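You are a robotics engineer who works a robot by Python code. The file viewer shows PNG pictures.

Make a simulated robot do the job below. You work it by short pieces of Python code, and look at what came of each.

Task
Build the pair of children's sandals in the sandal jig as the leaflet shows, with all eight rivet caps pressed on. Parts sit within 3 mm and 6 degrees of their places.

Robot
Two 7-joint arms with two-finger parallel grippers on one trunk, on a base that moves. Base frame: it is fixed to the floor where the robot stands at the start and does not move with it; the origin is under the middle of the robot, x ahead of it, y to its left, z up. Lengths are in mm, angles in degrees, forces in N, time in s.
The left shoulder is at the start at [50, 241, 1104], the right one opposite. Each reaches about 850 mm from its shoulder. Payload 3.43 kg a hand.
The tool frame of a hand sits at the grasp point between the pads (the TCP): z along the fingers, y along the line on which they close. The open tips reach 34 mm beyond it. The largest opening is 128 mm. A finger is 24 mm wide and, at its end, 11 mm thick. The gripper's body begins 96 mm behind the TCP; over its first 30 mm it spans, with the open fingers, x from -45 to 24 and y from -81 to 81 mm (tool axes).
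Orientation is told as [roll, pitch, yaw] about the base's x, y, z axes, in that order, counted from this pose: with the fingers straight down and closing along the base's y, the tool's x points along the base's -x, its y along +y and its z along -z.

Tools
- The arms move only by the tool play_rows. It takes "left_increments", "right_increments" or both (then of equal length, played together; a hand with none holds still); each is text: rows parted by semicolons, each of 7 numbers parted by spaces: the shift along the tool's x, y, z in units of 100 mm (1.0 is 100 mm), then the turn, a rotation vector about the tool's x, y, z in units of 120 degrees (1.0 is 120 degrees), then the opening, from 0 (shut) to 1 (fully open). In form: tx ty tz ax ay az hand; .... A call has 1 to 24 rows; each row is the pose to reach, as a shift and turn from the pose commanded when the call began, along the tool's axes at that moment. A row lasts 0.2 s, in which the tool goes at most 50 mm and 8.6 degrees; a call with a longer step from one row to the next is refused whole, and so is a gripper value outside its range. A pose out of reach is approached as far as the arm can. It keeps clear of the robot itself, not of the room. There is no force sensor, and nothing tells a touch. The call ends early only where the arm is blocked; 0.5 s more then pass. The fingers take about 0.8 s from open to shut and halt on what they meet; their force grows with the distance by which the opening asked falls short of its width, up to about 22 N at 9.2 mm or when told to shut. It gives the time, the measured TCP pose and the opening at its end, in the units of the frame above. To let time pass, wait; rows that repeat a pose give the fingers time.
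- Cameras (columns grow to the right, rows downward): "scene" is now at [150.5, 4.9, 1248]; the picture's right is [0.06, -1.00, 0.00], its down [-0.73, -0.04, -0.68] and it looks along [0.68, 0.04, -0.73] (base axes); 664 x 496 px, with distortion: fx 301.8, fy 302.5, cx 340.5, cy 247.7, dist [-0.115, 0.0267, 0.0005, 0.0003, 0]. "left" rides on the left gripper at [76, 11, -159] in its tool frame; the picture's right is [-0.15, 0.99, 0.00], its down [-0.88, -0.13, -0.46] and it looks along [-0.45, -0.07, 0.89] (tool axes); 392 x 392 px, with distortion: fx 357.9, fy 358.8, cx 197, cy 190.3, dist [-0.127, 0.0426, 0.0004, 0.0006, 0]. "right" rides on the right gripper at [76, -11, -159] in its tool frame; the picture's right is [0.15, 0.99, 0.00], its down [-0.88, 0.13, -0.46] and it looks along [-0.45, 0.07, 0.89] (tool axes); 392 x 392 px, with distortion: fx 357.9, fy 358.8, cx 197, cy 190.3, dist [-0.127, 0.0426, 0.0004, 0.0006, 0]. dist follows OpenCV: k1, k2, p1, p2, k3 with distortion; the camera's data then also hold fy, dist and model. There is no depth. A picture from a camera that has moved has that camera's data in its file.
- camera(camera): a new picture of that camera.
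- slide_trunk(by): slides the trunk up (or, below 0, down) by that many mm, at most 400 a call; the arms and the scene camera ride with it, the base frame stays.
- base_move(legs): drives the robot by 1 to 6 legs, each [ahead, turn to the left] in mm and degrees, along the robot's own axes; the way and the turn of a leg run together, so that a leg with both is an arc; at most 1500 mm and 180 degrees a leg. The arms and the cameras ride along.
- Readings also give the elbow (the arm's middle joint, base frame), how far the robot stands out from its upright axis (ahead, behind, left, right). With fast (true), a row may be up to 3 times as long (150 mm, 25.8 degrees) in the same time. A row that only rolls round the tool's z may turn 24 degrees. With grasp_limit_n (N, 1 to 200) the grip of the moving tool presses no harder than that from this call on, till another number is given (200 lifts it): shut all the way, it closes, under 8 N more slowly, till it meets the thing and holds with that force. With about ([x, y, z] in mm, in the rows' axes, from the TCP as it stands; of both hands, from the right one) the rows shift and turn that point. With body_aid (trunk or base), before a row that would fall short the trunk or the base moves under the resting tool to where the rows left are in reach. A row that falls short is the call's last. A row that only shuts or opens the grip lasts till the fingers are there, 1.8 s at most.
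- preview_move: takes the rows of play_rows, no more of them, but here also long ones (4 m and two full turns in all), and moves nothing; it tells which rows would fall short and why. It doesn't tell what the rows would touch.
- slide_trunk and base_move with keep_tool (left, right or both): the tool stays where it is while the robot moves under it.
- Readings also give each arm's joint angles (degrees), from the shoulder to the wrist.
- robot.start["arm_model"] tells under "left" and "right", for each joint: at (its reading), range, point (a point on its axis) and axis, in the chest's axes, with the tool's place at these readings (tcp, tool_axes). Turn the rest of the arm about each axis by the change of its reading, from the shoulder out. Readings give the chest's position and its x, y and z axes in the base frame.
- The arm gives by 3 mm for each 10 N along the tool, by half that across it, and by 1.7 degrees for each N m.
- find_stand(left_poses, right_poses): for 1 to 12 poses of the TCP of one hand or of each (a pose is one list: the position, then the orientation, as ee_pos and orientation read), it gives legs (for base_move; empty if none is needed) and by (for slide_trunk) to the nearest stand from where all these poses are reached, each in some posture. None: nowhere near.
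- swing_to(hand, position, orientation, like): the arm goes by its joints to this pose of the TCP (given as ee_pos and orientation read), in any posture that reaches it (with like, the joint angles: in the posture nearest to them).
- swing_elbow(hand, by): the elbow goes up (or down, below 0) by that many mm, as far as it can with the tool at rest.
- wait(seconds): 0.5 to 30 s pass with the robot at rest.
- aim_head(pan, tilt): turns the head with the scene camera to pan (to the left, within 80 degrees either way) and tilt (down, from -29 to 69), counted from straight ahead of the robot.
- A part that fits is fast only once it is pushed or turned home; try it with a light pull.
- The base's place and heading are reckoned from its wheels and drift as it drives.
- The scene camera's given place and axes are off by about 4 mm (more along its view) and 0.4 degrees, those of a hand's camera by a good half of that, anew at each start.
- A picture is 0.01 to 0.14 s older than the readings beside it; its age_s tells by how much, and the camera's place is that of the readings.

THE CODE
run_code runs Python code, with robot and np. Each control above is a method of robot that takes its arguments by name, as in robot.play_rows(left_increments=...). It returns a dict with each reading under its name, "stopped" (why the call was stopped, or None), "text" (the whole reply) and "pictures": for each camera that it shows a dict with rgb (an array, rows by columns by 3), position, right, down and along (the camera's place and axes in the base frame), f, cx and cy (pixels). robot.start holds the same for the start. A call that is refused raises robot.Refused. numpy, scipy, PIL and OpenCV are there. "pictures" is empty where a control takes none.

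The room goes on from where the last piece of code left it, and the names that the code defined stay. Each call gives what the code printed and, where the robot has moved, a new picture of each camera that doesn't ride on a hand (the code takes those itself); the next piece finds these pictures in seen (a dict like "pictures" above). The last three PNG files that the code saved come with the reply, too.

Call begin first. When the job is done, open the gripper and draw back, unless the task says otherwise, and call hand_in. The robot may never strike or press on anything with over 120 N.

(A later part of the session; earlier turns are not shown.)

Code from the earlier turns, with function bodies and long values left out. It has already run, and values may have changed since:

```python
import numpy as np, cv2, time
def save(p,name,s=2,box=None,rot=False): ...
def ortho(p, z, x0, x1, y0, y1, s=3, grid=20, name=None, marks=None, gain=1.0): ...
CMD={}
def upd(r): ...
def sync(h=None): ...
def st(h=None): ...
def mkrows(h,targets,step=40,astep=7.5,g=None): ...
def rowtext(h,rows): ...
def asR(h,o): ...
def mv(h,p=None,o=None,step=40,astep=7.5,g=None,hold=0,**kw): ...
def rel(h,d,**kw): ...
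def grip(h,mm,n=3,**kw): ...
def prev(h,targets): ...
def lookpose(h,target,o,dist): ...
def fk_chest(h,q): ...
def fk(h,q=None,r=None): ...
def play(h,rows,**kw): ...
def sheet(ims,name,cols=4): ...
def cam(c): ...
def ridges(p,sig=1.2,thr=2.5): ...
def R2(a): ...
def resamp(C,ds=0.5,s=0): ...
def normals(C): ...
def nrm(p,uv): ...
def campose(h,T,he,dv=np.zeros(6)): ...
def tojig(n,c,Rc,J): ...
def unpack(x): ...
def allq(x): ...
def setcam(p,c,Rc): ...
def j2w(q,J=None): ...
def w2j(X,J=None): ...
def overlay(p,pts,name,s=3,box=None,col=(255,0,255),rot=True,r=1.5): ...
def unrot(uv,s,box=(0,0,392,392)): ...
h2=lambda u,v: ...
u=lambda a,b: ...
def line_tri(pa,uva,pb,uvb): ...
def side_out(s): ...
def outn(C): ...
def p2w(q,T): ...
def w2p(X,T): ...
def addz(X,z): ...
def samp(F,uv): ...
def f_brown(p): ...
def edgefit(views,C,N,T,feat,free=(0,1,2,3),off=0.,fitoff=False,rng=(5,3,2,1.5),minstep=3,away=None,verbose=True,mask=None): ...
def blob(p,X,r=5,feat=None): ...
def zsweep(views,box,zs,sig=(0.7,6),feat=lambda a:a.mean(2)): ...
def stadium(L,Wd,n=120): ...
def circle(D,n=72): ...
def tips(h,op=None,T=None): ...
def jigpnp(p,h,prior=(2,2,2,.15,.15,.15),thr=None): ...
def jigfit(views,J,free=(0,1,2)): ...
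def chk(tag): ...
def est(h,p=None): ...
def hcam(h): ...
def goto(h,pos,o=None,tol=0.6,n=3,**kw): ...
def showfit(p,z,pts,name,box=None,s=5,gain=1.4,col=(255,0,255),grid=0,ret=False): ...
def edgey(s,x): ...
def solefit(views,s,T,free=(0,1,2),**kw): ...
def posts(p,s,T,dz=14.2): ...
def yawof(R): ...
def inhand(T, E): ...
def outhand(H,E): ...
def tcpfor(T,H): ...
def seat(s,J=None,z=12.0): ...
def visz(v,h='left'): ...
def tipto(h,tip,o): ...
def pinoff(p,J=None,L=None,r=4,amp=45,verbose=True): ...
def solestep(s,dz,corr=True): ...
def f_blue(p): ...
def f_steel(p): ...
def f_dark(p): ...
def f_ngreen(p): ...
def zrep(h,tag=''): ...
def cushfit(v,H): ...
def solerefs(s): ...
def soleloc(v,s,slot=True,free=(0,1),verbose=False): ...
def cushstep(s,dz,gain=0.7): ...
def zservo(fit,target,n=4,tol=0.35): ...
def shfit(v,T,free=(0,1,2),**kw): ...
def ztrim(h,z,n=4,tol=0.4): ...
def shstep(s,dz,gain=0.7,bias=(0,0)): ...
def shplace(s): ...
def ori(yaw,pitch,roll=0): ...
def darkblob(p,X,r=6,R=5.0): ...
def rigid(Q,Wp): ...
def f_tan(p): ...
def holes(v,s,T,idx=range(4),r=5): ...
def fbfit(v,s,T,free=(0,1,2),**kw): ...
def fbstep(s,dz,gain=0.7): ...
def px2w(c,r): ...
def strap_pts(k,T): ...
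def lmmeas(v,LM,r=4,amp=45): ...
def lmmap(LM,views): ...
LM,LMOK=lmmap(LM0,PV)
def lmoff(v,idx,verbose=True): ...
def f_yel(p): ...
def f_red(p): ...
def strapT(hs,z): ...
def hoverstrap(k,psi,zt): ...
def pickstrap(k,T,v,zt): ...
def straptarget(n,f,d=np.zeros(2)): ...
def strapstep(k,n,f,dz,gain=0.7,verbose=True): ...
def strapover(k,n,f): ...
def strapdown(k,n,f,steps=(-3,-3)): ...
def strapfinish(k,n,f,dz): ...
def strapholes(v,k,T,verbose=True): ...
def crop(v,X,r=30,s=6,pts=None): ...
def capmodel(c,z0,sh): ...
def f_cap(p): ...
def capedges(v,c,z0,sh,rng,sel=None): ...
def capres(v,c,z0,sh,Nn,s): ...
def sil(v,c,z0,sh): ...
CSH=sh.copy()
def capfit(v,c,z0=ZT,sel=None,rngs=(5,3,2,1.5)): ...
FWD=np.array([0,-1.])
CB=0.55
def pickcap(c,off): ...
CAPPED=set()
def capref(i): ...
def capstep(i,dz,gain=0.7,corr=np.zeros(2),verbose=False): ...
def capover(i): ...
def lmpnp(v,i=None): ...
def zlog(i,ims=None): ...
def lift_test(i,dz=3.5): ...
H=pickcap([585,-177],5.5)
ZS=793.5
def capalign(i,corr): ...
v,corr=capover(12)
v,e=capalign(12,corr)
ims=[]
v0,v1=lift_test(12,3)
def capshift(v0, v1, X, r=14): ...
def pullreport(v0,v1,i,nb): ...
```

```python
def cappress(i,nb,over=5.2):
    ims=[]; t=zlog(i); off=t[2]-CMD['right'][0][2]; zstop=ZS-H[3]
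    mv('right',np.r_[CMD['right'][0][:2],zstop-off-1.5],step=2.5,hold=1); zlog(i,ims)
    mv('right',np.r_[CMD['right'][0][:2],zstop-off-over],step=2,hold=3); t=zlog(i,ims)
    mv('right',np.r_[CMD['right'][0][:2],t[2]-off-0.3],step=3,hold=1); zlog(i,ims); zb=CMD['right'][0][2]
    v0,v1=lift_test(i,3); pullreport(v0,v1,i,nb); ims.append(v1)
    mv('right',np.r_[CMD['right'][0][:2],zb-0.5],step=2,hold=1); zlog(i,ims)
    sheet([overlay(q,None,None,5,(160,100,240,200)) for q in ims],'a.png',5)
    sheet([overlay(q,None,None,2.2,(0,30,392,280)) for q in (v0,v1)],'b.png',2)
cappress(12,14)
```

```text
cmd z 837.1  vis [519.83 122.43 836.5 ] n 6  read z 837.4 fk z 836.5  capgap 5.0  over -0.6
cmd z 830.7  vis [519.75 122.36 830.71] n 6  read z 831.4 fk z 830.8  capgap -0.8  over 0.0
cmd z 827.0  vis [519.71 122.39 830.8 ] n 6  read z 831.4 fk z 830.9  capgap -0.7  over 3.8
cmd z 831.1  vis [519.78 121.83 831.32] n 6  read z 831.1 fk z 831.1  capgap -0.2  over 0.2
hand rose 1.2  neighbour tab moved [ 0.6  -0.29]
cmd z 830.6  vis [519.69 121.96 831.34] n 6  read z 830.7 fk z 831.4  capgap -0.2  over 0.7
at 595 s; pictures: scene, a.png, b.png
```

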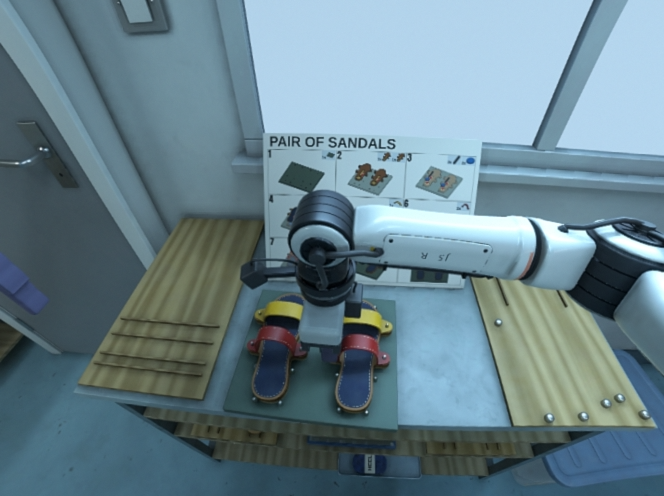

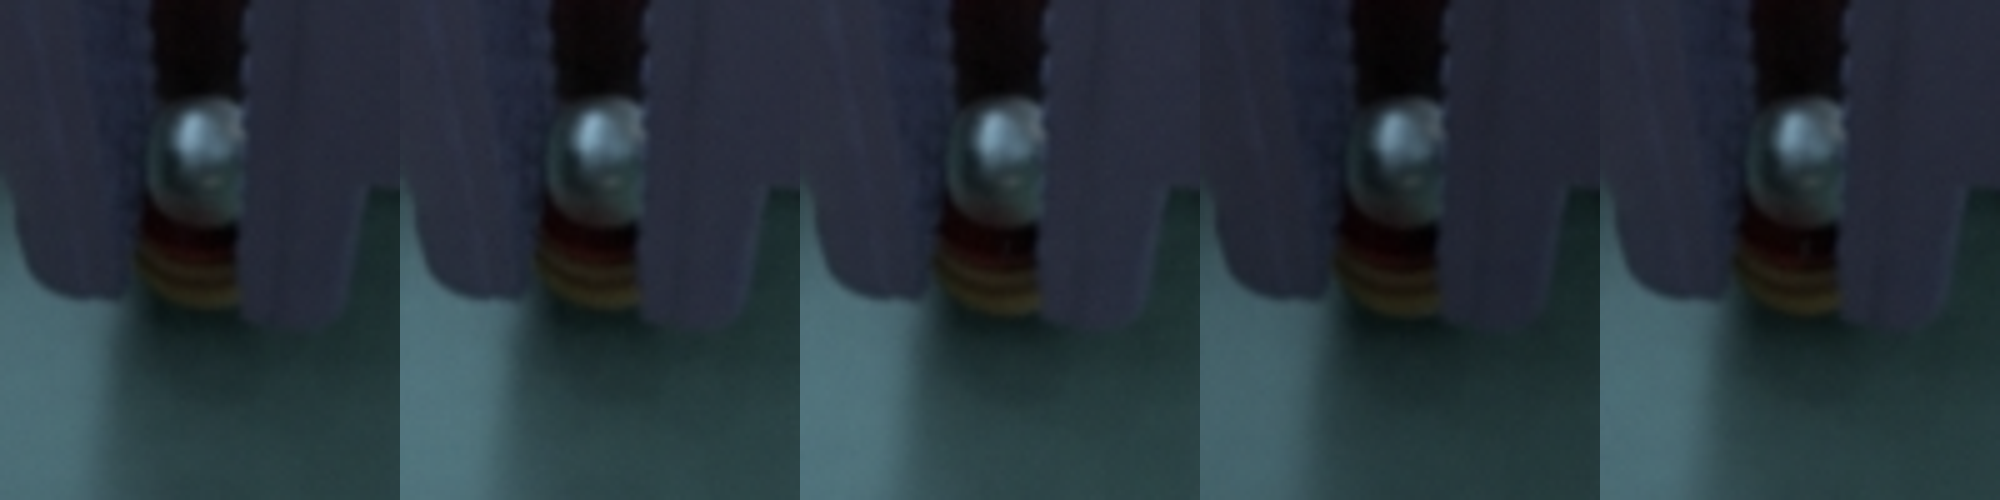

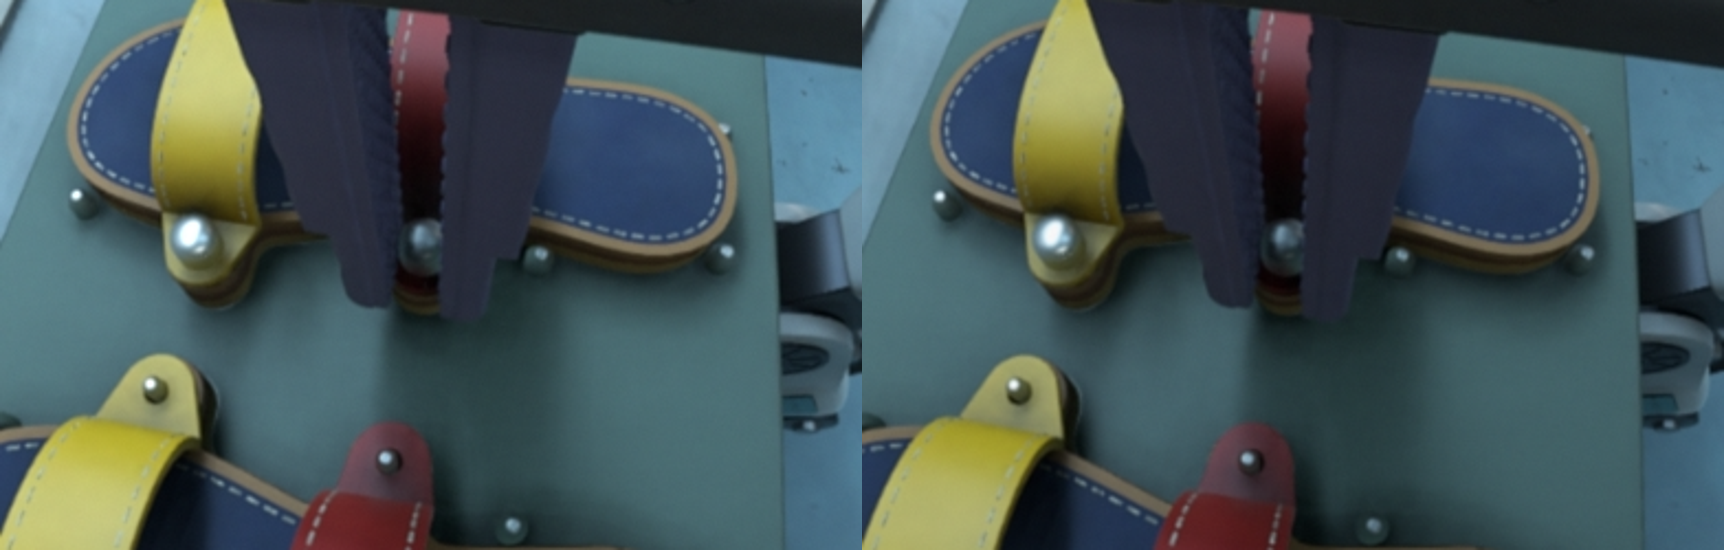

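```python
zb=CMD['right'][0][2]; v0,v1=lift_test(12,5.5); pullreport(v0,v1,12,14)
mv('right',np.r_[CMD['right'][0][:2],zb],step=2,hold=1); zlog(12)
def caprelease(i):
    grip('right',22,n=3); rel('right',[0,0,15],step=6); rel('right',[0,0,22],step=15,g=34/128,hold=1); CAPPED.add(i)
    v=hcam('right'); lmoff(v,[j for j in range(20) if j not in CAPPED]); return v
v=caprelease(12)
sheet([overlay(q,None,None,2.2,(0,30,392,280)) for q in (v0,v1,v)],'a.png',2)
```

```text
hand rose 3.6  neighbour tab moved [ 1.77 -1.44]
cmd z 830.6  vis [519.54 122.56 831.38] n 6  read z 832.2 fk z 831.6  capgap -0.2  over 0.7
lm [(0, 0.4, -0.3), (1, 0.5, -0.0), (2, 0.8, -1.2), (5, 0.2, -0.0), (8, -0.2, -0.1), (13, -2.7, -7.1), (16, 0.5, 0.1), (18, 0.7, 0.4)]
at 600 s; pictures: scene, a.png
```

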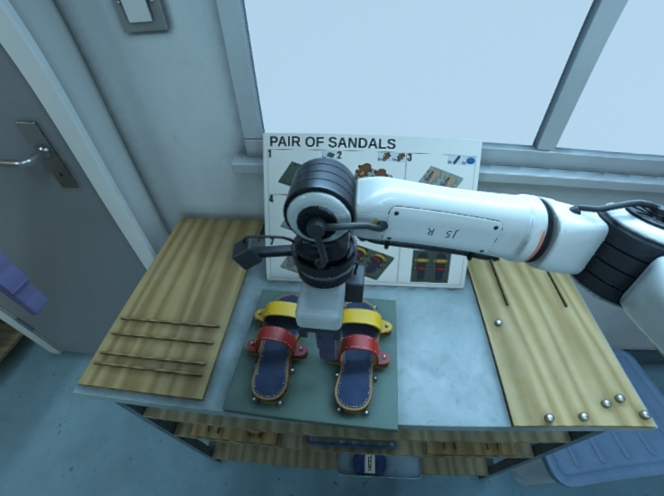

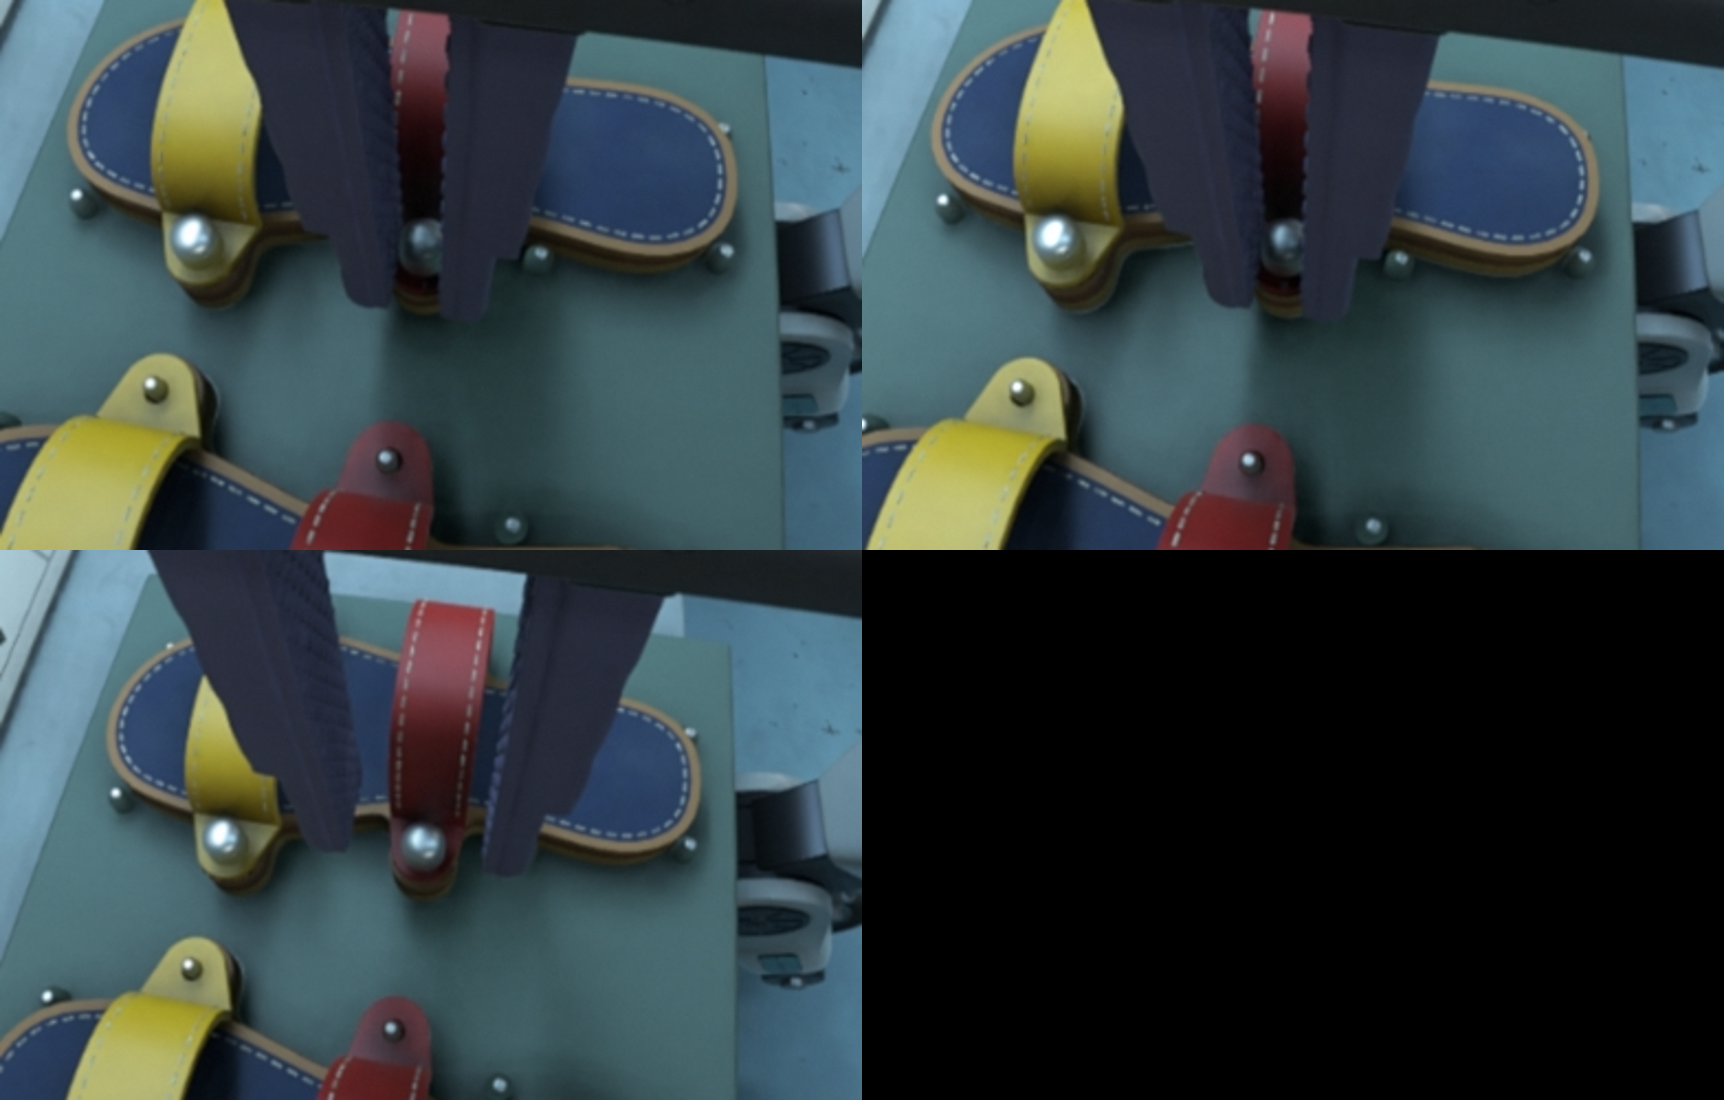

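```python
import inspect
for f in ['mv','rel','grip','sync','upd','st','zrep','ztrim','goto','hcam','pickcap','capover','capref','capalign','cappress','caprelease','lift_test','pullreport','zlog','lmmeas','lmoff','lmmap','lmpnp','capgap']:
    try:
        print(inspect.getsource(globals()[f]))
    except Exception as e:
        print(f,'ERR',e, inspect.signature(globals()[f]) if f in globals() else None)
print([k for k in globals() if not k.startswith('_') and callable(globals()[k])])
st()
```

```text
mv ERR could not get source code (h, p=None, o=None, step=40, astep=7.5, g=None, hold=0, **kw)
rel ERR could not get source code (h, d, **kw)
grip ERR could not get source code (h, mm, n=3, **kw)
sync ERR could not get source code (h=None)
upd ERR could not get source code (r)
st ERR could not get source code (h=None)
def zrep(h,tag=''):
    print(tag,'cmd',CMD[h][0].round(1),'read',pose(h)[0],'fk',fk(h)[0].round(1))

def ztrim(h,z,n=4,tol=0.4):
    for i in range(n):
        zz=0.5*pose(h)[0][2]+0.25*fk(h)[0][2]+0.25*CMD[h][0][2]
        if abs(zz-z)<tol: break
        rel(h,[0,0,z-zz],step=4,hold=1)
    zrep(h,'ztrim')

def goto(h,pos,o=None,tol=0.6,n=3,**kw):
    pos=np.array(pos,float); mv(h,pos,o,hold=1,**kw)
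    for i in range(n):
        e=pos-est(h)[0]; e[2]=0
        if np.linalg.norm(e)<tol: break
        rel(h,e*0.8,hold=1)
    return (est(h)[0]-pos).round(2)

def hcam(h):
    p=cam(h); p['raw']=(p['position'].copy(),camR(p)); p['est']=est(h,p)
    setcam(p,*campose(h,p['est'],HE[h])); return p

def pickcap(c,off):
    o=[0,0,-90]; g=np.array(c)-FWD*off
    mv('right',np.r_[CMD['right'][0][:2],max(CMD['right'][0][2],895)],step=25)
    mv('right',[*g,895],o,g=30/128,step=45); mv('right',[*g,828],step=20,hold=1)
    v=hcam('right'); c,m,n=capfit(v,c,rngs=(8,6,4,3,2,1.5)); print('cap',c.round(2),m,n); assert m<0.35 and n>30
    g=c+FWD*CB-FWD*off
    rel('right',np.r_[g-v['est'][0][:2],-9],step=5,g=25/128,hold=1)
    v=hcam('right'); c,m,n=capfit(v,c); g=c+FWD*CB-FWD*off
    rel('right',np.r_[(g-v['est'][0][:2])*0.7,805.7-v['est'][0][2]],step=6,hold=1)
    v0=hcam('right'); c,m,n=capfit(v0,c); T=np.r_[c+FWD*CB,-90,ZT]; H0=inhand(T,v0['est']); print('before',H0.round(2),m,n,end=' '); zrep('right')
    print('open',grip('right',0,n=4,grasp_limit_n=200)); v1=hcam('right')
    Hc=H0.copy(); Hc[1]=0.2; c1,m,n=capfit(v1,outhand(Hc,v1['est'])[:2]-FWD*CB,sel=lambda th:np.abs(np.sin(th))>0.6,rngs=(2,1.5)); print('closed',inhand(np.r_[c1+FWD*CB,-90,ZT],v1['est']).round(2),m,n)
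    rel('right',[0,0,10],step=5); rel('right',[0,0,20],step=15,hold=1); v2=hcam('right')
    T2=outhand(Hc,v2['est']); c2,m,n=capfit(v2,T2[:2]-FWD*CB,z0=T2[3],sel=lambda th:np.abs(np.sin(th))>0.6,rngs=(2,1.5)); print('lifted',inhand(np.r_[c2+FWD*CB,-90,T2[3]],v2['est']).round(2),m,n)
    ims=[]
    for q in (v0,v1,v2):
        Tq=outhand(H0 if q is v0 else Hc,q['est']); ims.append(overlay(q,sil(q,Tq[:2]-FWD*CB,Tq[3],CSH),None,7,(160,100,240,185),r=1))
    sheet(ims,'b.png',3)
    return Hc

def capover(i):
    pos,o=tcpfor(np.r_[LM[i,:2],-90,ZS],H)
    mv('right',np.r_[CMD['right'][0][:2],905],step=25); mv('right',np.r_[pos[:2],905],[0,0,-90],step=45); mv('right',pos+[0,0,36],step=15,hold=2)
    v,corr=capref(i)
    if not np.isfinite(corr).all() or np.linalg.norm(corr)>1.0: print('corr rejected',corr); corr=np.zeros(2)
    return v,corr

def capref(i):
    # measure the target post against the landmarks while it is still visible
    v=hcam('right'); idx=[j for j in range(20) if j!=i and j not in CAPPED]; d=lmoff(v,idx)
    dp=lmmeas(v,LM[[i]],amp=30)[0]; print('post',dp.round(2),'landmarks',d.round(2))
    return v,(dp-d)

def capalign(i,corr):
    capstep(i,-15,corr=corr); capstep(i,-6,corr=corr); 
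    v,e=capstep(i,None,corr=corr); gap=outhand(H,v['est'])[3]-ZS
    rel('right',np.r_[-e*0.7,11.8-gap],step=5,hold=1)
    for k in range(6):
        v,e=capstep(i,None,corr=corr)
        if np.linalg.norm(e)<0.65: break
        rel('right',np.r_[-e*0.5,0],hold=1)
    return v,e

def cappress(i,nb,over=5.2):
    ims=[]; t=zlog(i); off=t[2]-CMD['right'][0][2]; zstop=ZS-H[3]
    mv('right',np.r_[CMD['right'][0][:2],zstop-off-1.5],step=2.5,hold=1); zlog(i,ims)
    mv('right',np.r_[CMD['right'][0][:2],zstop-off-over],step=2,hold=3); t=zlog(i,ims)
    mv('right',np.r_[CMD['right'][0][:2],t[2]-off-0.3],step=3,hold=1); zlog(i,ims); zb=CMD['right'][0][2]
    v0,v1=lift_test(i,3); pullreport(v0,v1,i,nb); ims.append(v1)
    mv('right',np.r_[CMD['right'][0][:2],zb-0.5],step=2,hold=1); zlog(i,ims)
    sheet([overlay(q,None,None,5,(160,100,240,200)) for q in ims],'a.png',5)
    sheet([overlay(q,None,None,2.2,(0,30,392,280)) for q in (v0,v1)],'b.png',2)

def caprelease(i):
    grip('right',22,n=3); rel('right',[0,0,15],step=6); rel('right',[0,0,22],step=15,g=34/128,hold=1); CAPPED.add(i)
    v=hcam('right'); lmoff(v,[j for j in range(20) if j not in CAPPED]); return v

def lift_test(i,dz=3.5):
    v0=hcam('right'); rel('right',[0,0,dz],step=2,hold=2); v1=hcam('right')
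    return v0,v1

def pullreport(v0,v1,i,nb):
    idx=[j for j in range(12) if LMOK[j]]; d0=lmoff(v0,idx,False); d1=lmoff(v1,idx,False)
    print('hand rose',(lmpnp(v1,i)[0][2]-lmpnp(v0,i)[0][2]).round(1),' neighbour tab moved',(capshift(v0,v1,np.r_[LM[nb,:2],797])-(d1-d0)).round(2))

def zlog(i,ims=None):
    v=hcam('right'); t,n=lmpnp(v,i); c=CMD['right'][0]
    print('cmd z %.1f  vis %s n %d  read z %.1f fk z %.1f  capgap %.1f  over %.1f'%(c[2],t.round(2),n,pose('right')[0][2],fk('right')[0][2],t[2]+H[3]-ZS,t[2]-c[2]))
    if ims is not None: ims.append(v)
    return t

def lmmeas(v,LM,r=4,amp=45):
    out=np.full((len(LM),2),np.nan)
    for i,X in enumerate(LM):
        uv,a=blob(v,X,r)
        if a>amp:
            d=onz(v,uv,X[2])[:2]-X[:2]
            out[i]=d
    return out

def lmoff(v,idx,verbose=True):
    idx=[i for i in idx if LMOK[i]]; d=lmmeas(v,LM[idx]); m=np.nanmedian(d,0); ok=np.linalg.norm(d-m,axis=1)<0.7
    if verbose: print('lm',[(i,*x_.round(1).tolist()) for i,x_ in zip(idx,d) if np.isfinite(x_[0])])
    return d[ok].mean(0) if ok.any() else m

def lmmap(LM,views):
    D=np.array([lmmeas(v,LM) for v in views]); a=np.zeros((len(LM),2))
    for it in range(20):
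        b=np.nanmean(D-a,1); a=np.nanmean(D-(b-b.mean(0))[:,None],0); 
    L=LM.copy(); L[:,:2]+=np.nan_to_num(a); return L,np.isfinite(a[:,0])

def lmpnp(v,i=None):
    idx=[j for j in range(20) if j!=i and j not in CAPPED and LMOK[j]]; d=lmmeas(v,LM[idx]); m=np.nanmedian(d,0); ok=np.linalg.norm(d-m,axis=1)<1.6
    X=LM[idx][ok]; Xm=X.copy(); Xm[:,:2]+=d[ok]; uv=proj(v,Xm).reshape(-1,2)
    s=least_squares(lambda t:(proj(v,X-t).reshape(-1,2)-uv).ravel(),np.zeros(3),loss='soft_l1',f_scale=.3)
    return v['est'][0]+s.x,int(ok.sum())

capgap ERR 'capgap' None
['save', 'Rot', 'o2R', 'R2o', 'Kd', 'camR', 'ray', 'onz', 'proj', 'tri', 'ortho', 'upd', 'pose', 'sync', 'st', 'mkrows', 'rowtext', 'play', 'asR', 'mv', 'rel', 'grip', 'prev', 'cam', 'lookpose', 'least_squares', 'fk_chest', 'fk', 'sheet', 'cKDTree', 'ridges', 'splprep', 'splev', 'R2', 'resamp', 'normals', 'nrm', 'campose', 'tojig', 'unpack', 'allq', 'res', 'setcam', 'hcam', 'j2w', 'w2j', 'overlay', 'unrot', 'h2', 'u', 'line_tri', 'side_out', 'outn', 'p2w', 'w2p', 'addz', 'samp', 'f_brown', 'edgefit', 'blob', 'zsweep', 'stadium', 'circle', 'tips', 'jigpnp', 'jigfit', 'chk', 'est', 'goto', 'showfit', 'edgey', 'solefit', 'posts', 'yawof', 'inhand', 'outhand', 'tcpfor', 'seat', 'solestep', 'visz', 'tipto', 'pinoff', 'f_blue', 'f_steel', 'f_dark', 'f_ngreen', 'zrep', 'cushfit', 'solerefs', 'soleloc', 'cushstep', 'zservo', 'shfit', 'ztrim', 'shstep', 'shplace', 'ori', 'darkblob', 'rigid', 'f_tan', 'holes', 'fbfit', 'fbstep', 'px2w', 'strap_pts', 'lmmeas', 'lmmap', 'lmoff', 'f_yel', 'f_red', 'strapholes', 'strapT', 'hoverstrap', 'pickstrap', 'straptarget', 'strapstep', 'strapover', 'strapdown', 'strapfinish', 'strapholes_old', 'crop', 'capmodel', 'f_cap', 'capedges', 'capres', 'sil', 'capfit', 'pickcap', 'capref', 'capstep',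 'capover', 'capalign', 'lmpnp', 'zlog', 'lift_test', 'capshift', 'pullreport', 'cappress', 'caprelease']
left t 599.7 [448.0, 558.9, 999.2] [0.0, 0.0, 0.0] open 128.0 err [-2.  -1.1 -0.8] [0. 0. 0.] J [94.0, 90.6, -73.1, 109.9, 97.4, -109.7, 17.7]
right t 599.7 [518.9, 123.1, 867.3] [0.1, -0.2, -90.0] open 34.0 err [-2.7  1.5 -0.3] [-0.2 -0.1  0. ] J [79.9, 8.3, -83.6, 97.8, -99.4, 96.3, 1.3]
at 600 s; pictures: none, as the robot has not moved
```

```python
def capover(i):
    pos,o=tcpfor(np.r_[LM[i,:2],-90,ZS],H)
    mv('right',np.r_[CMD['right'][0][:2],905],step=25); mv('right',np.r_[pos[:2],905],[0,0,-90],step=45); mv('right',pos+[0,0,36],step=15,hold=2)
    v,corr=capref(i)
    if not np.isfinite(corr).all() or np.linalg.norm(corr)>2.5: print('corr rejected',corr); corr=np.zeros(2)
    return v,corr
p=cam('scene'); save(p['rgb'],'s.png') if True else None
print(H, FWD, CB, CAPPED)
```

```text
[  5.7          0.15        -0.04526787 -38.0368168 ] [ 0. -1.] 0.55 {12, 14}
at 600 s; pictures: s.png
```

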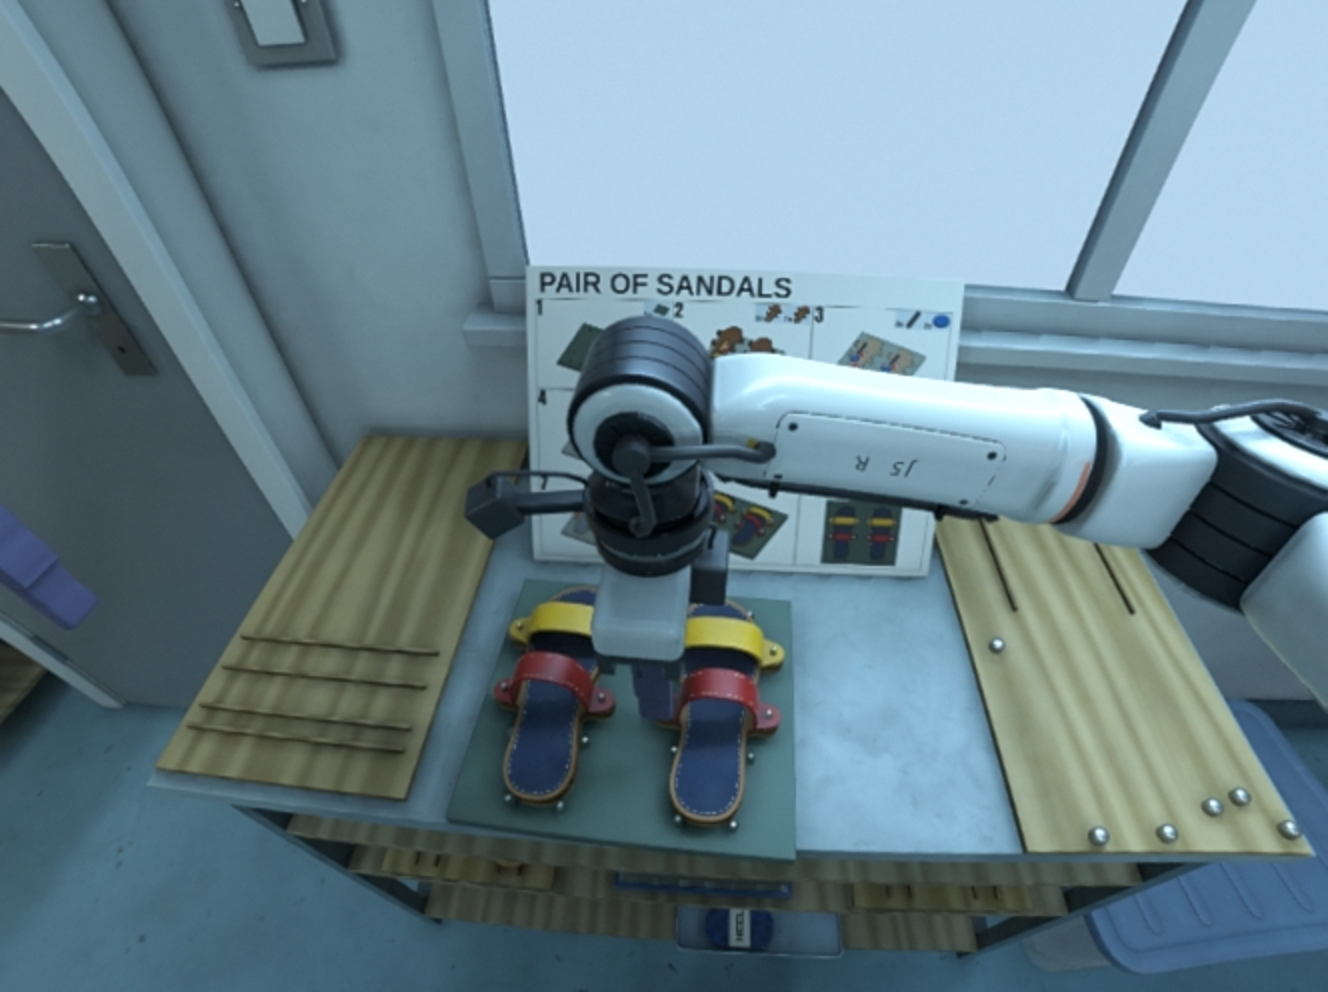

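```python
H=pickcap((620,-187),-5.5); print(H)
```

```text
cap [ 617.22 -188.62] 0.1 43
before [ -4.65   0.43  -0.03 -38.83] 0.11 21  cmd [ 618.1 -196.3  805.3] read [ 617.6 -193.   804.6] fk [ 617.3 -193.9  804.8]
open 12.0
closed [ -4.69   0.11  -0.03 -38.81] 0.06 9
lifted [ -4.72   0.02  -0.04 -38.83] 0.45 29
[ -4.64675491   0.2         -0.03299585 -38.83255689]
at 609 s; pictures: scene, b.png
```

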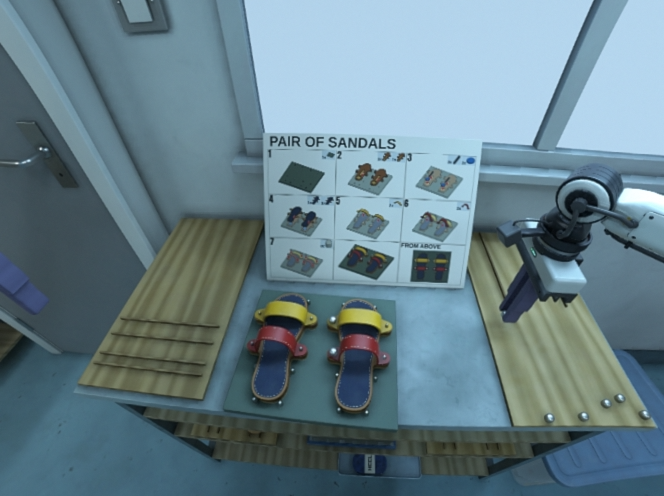

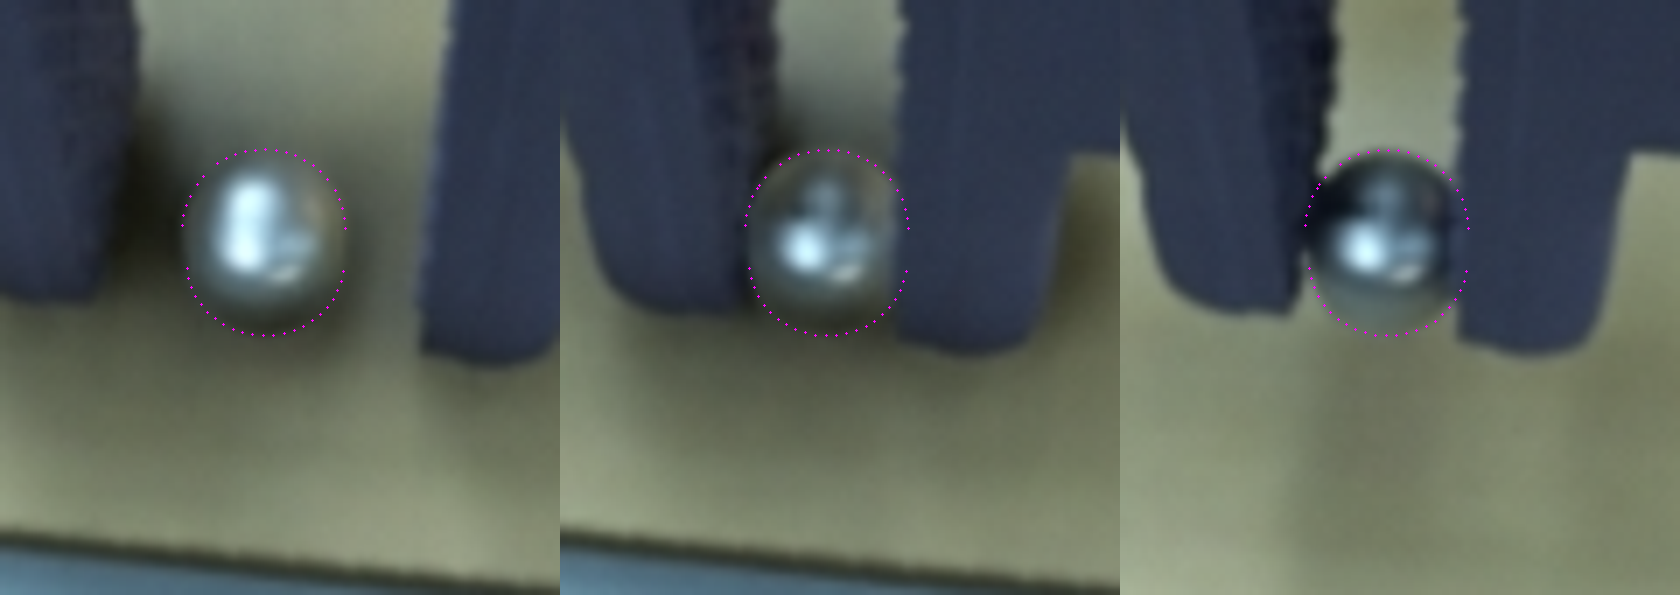

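```python
H[0]=-4.68; H[1]=0.15
v,corr=capover(15); print(corr)
T=outhand(H,v['est']); print(T)
overlay(v,np.r_[LM,sil(v,T[:2]-FWD*CB,T[3],CSH)],'a.png',3,(0,0,392,392))
```

```text
lm [(0, -1.1, -0.5), (2, -1.0, -0.5), (6, -1.4, -0.7), (13, -1.9, -0.4)]
post [3.31 1.55] landmarks [-1.34 -0.51]
corr rejected [4.64090809 2.06535763]
[0. 0.]
[579.20868861  32.5022178  -89.89613982 829.47375433]
at 613 s; pictures: scene, a.png
```

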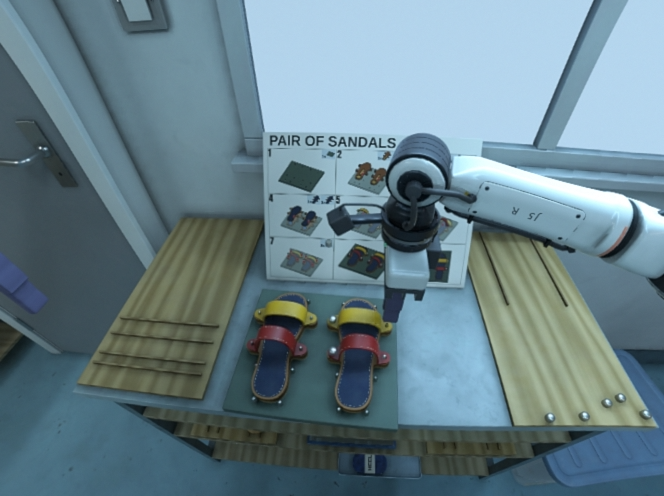

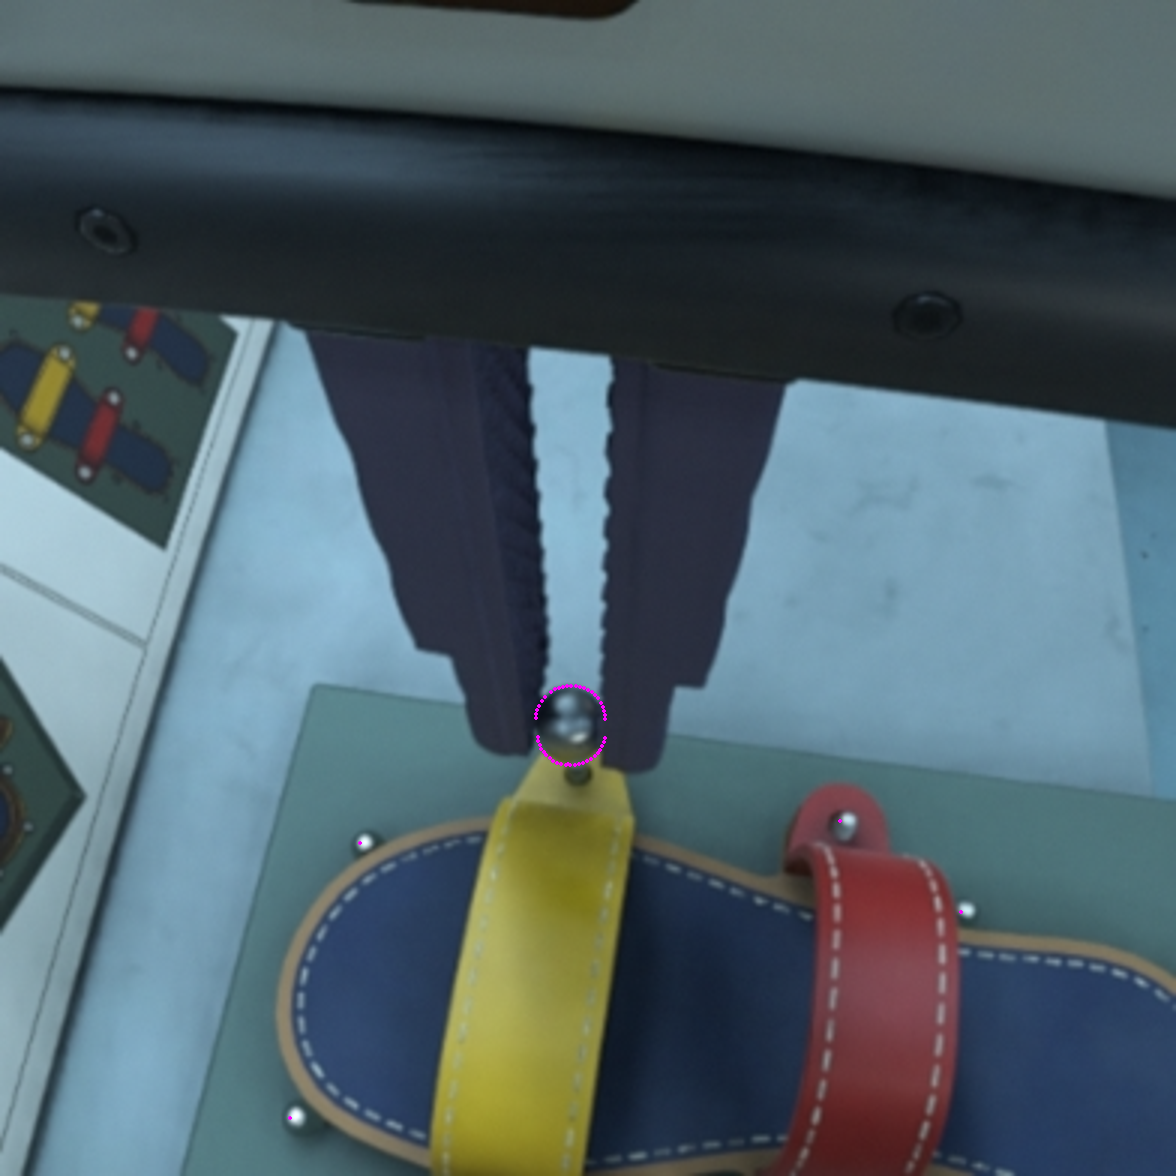

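```python
rel('right',[0,-14,4],step=8,hold=2)
v,corr=capref(15); print(corr)
overlay(v,LM,'a.png',5,(80,200,340,392))
```

```text
lm [(2, -0.8, 0.1), (6, -1.1, -0.0), (13, -1.8, 0.2)]
post [-1.61  0.08] landmarks [-0.95  0.02]
[-0.66744072  0.05694581]
at 614 s; pictures: scene, a.png
```

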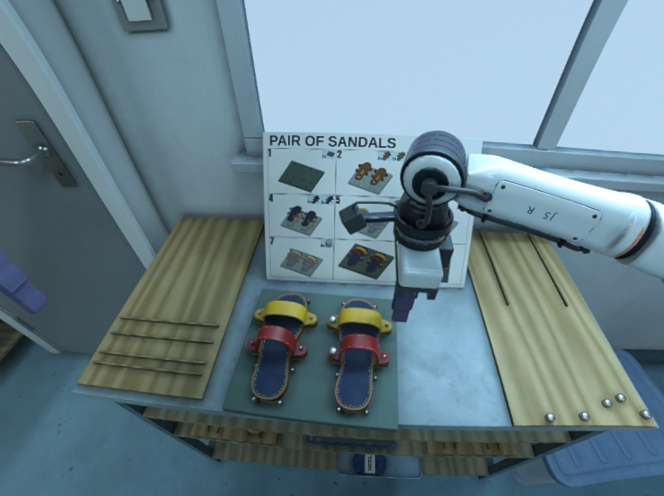

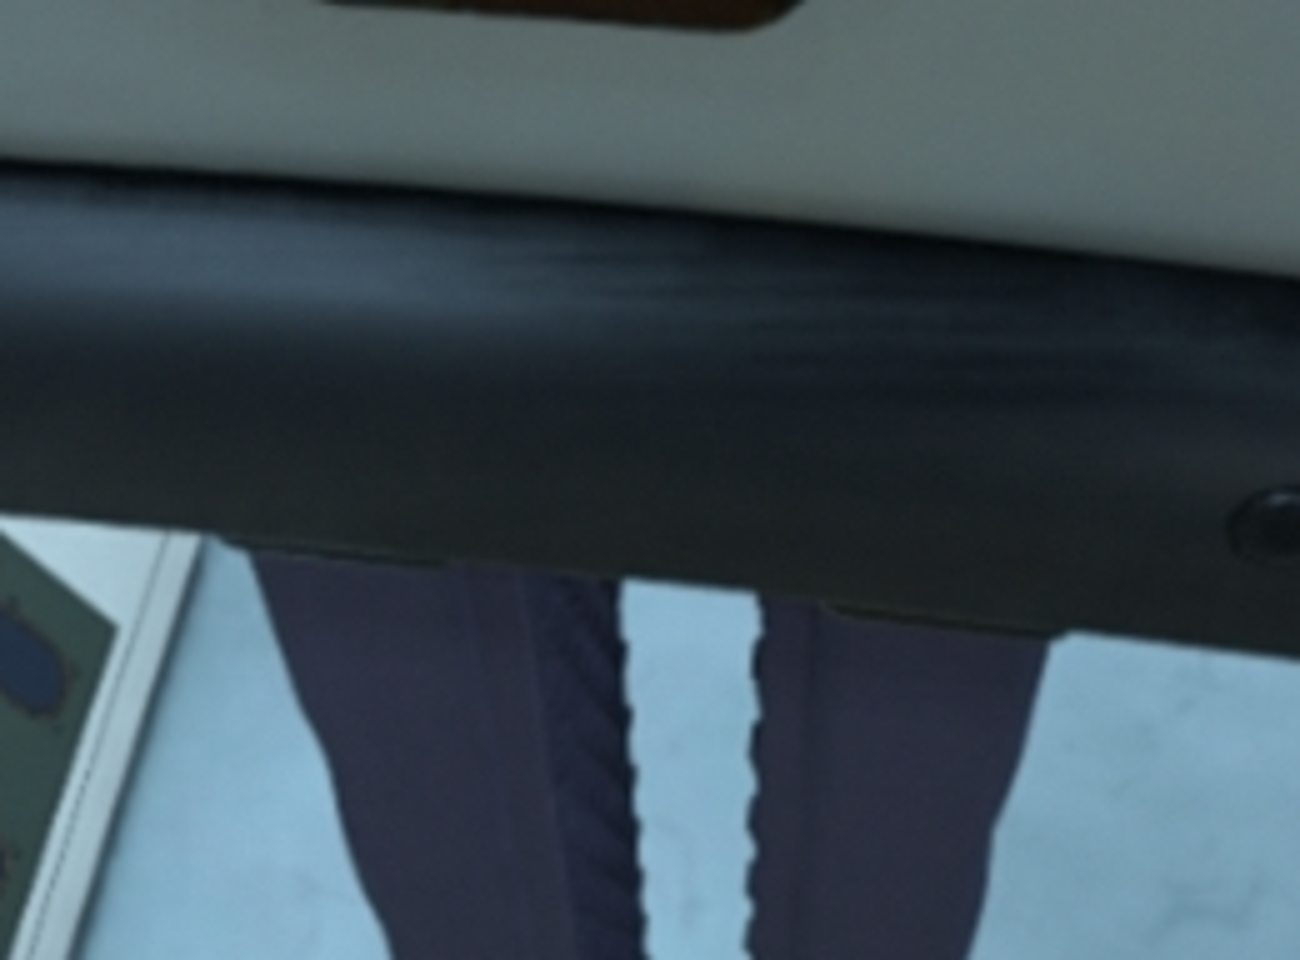

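```python
LM[15,:2]+=[-0.68,0.08]; LM[13,:2]+=[-0.8,0.15]
v15=v
pos,o=tcpfor(np.r_[LM[15,:2],-90,ZS],H)
rel('right',np.r_[pos[:2]-v['est'][0][:2]+[-0.9,0],-4],step=8,hold=2)
corr=np.zeros(2)
v,e=capalign(15,corr)
sheet([overlay(v15,LM,None,3,(60,0,330,200)),overlay(v,LM,None,3,(60,0,330,200))],'a.png',2)
```

```text
err [-0.46  0.31] lm [-1.1 -0.4] gap 36.0  cmd [580.4  23.  868.3] read [578.1  25.7 868.1] fk [578.5  25.1 869. ]
err [-0.07 -0.38] lm [-0.7  0.1] gap 20.3  cmd [580.7  22.8 853.3] read [579.8  25.4 852.2] fk [578.6  24.7 853.2]
err [ 0.36 -0.44] lm [-1.2 -0.3] gap 14.5  cmd [580.8  23.  847.3] read [578.6  24.6 845.9] fk [579.1  24.8 847.4]
err [-0.03  0.64] lm [-0.8  0.2] gap 12.7  cmd [580.5  23.4 844.7] read [579.2  26.8 845.5] fk [578.6  26.4 845.5]
at 617 s; pictures: scene, a.png
```

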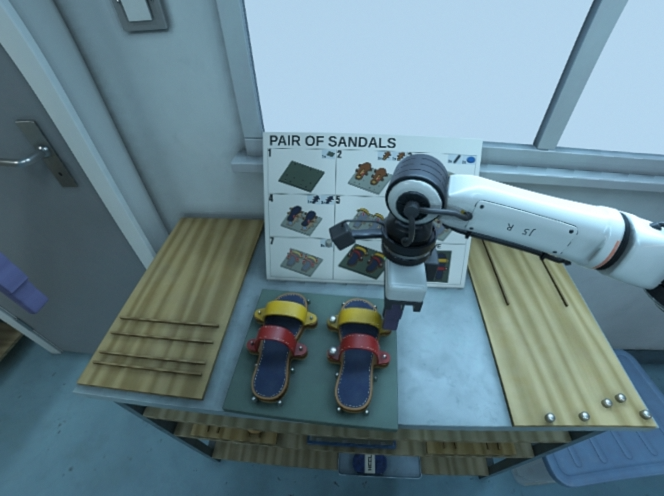

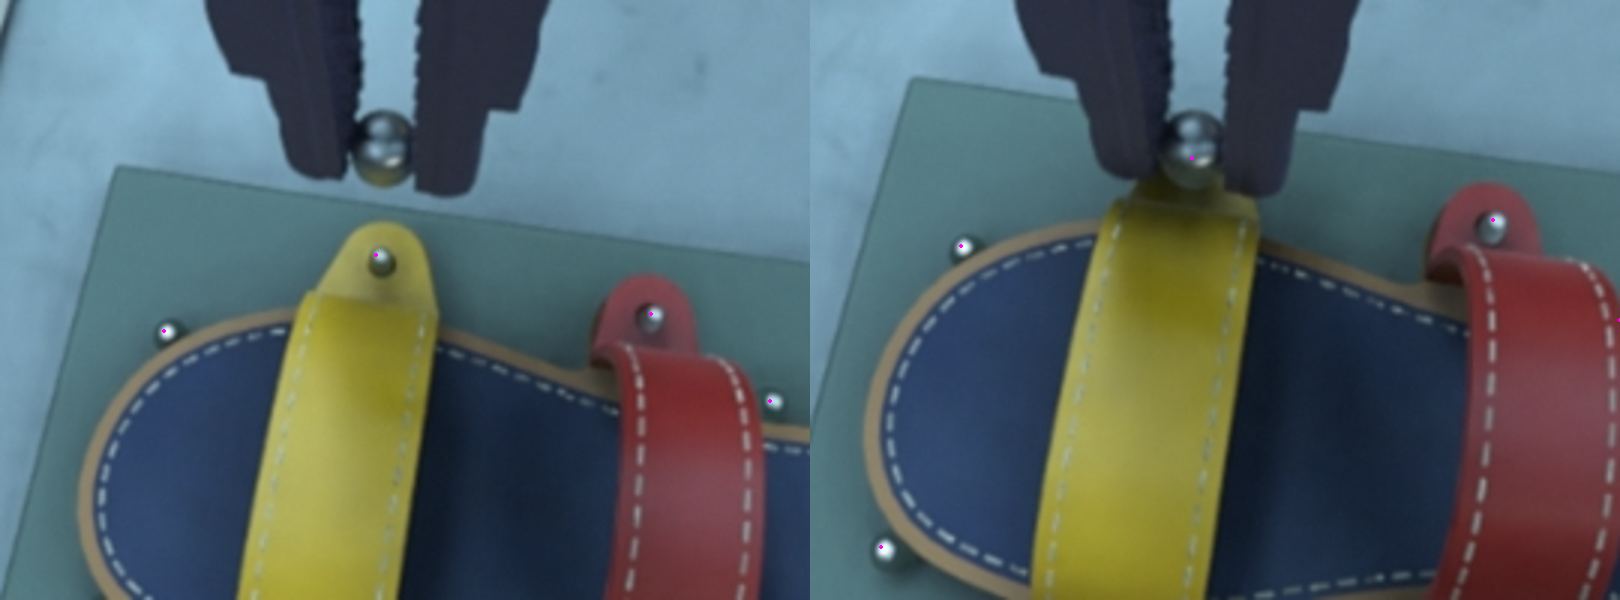

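```python
def capdown(i,e=np.zeros(2),steps=(3,3,3,2)):
    ims=[]; t=zlog(i,ims); off0=t[2]-CMD['right'][0][2]; ok=True
    for k,dz in enumerate(steps):
        rel('right',np.r_[-e*0.4 if k==0 else np.zeros(2),-dz],step=3,hold=1); t=zlog(i,ims)
        gap=t[2]+H[3]-ZS
        if t[2]-CMD['right'][0][2]-off0>1.8 and gap>2.5: print('STALL'); ok=False; break
        if gap<1.5: break
    sheet([overlay(q,None,None,4,(150,90,250,200)) for q in ims],'c.png',5)
    return ok
ok=capdown(15,e)
```

```text
cmd z 844.7  vis [580.11  25.91 844.15] n 4  read z 845.5 fk z 845.5  capgap 11.8  over -0.5
cmd z 841.7  vis [579.97  25.95 842.08] n 4  read z 842.9 fk z 843.5  capgap 9.7  over 0.4
cmd z 838.7  vis [579.9   25.14 838.87] n 4  read z 839.8 fk z 840.3  capgap 6.5  over 0.2
cmd z 835.7  vis [579.76  25.02 835.01] n 3  read z 835.5 fk z 836.5  capgap 2.7  over -0.7
cmd z 833.7  vis [579.77  25.14 833.96] n 3  read z 834.0 fk z 835.3  capgap 1.6  over 0.3
at 619 s; pictures: scene, c.png
```

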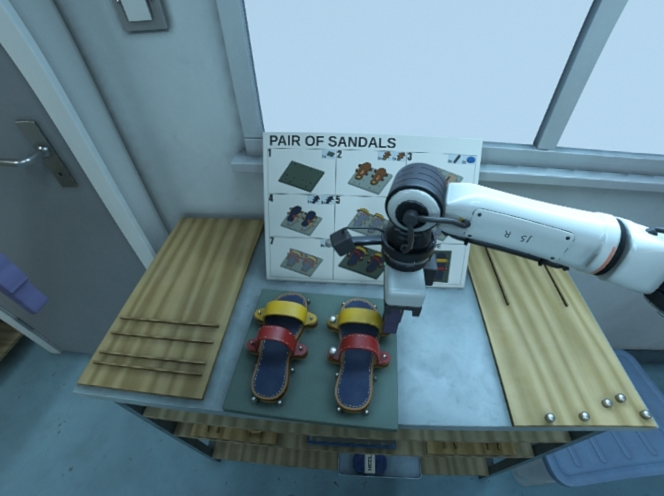

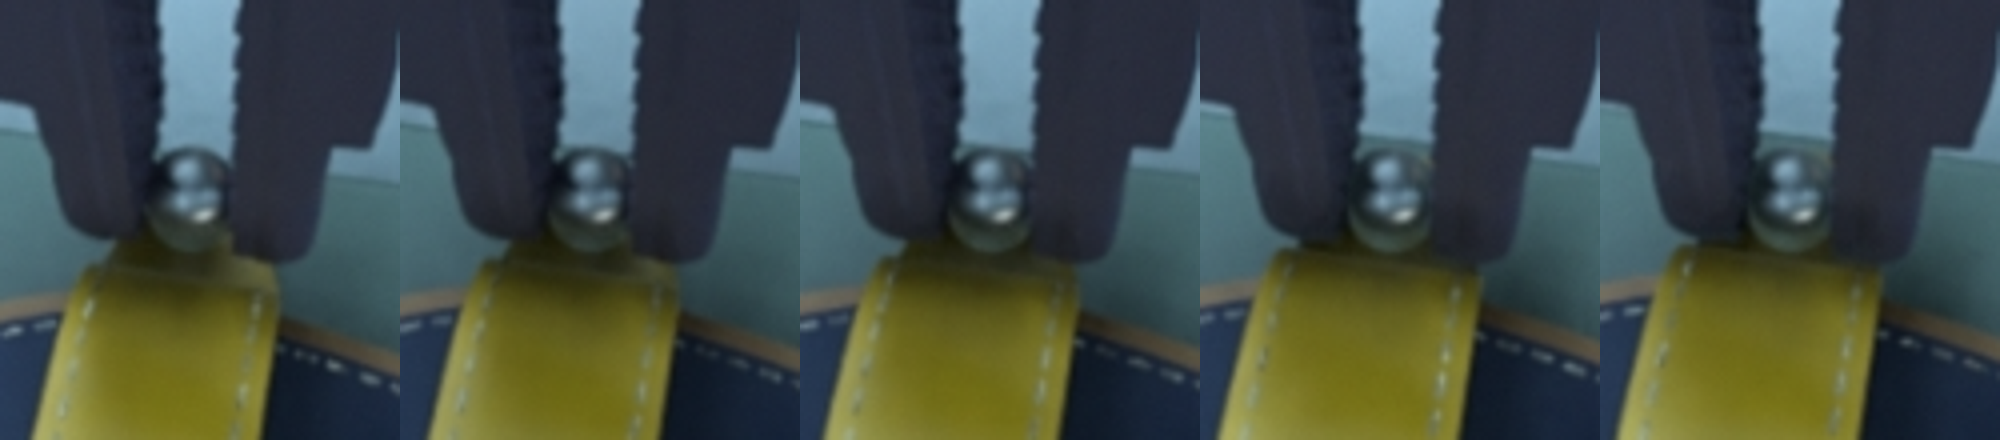

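```python
cappress(15,13)
```

```text
cmd z 833.7  vis [579.76  25.14 833.98] n 3  read z 834.0 fk z 835.3  capgap 1.7  over 0.3
cmd z 830.5  vis [579.87  25.13 832.91] n 3  read z 832.2 fk z 833.6  capgap 0.6  over 2.4
cmd z 826.8  vis [579.84  25.13 832.93] n 3  read z 832.2 fk z 831.6  capgap 0.6  over 6.1
cmd z 832.3  vis [579.71  24.56 833.53] n 3  read z 832.6 fk z 833.3  capgap 1.2  over 1.2
hand rose 0.4  neighbour tab moved [-0.82 -0.32]
cmd z 831.8  vis [579.72  24.62 833.7 ] n 3  read z 833.4 fk z 833.7  capgap 1.4  over 1.9
at 623 s; pictures: scene, a.png, b.png
```

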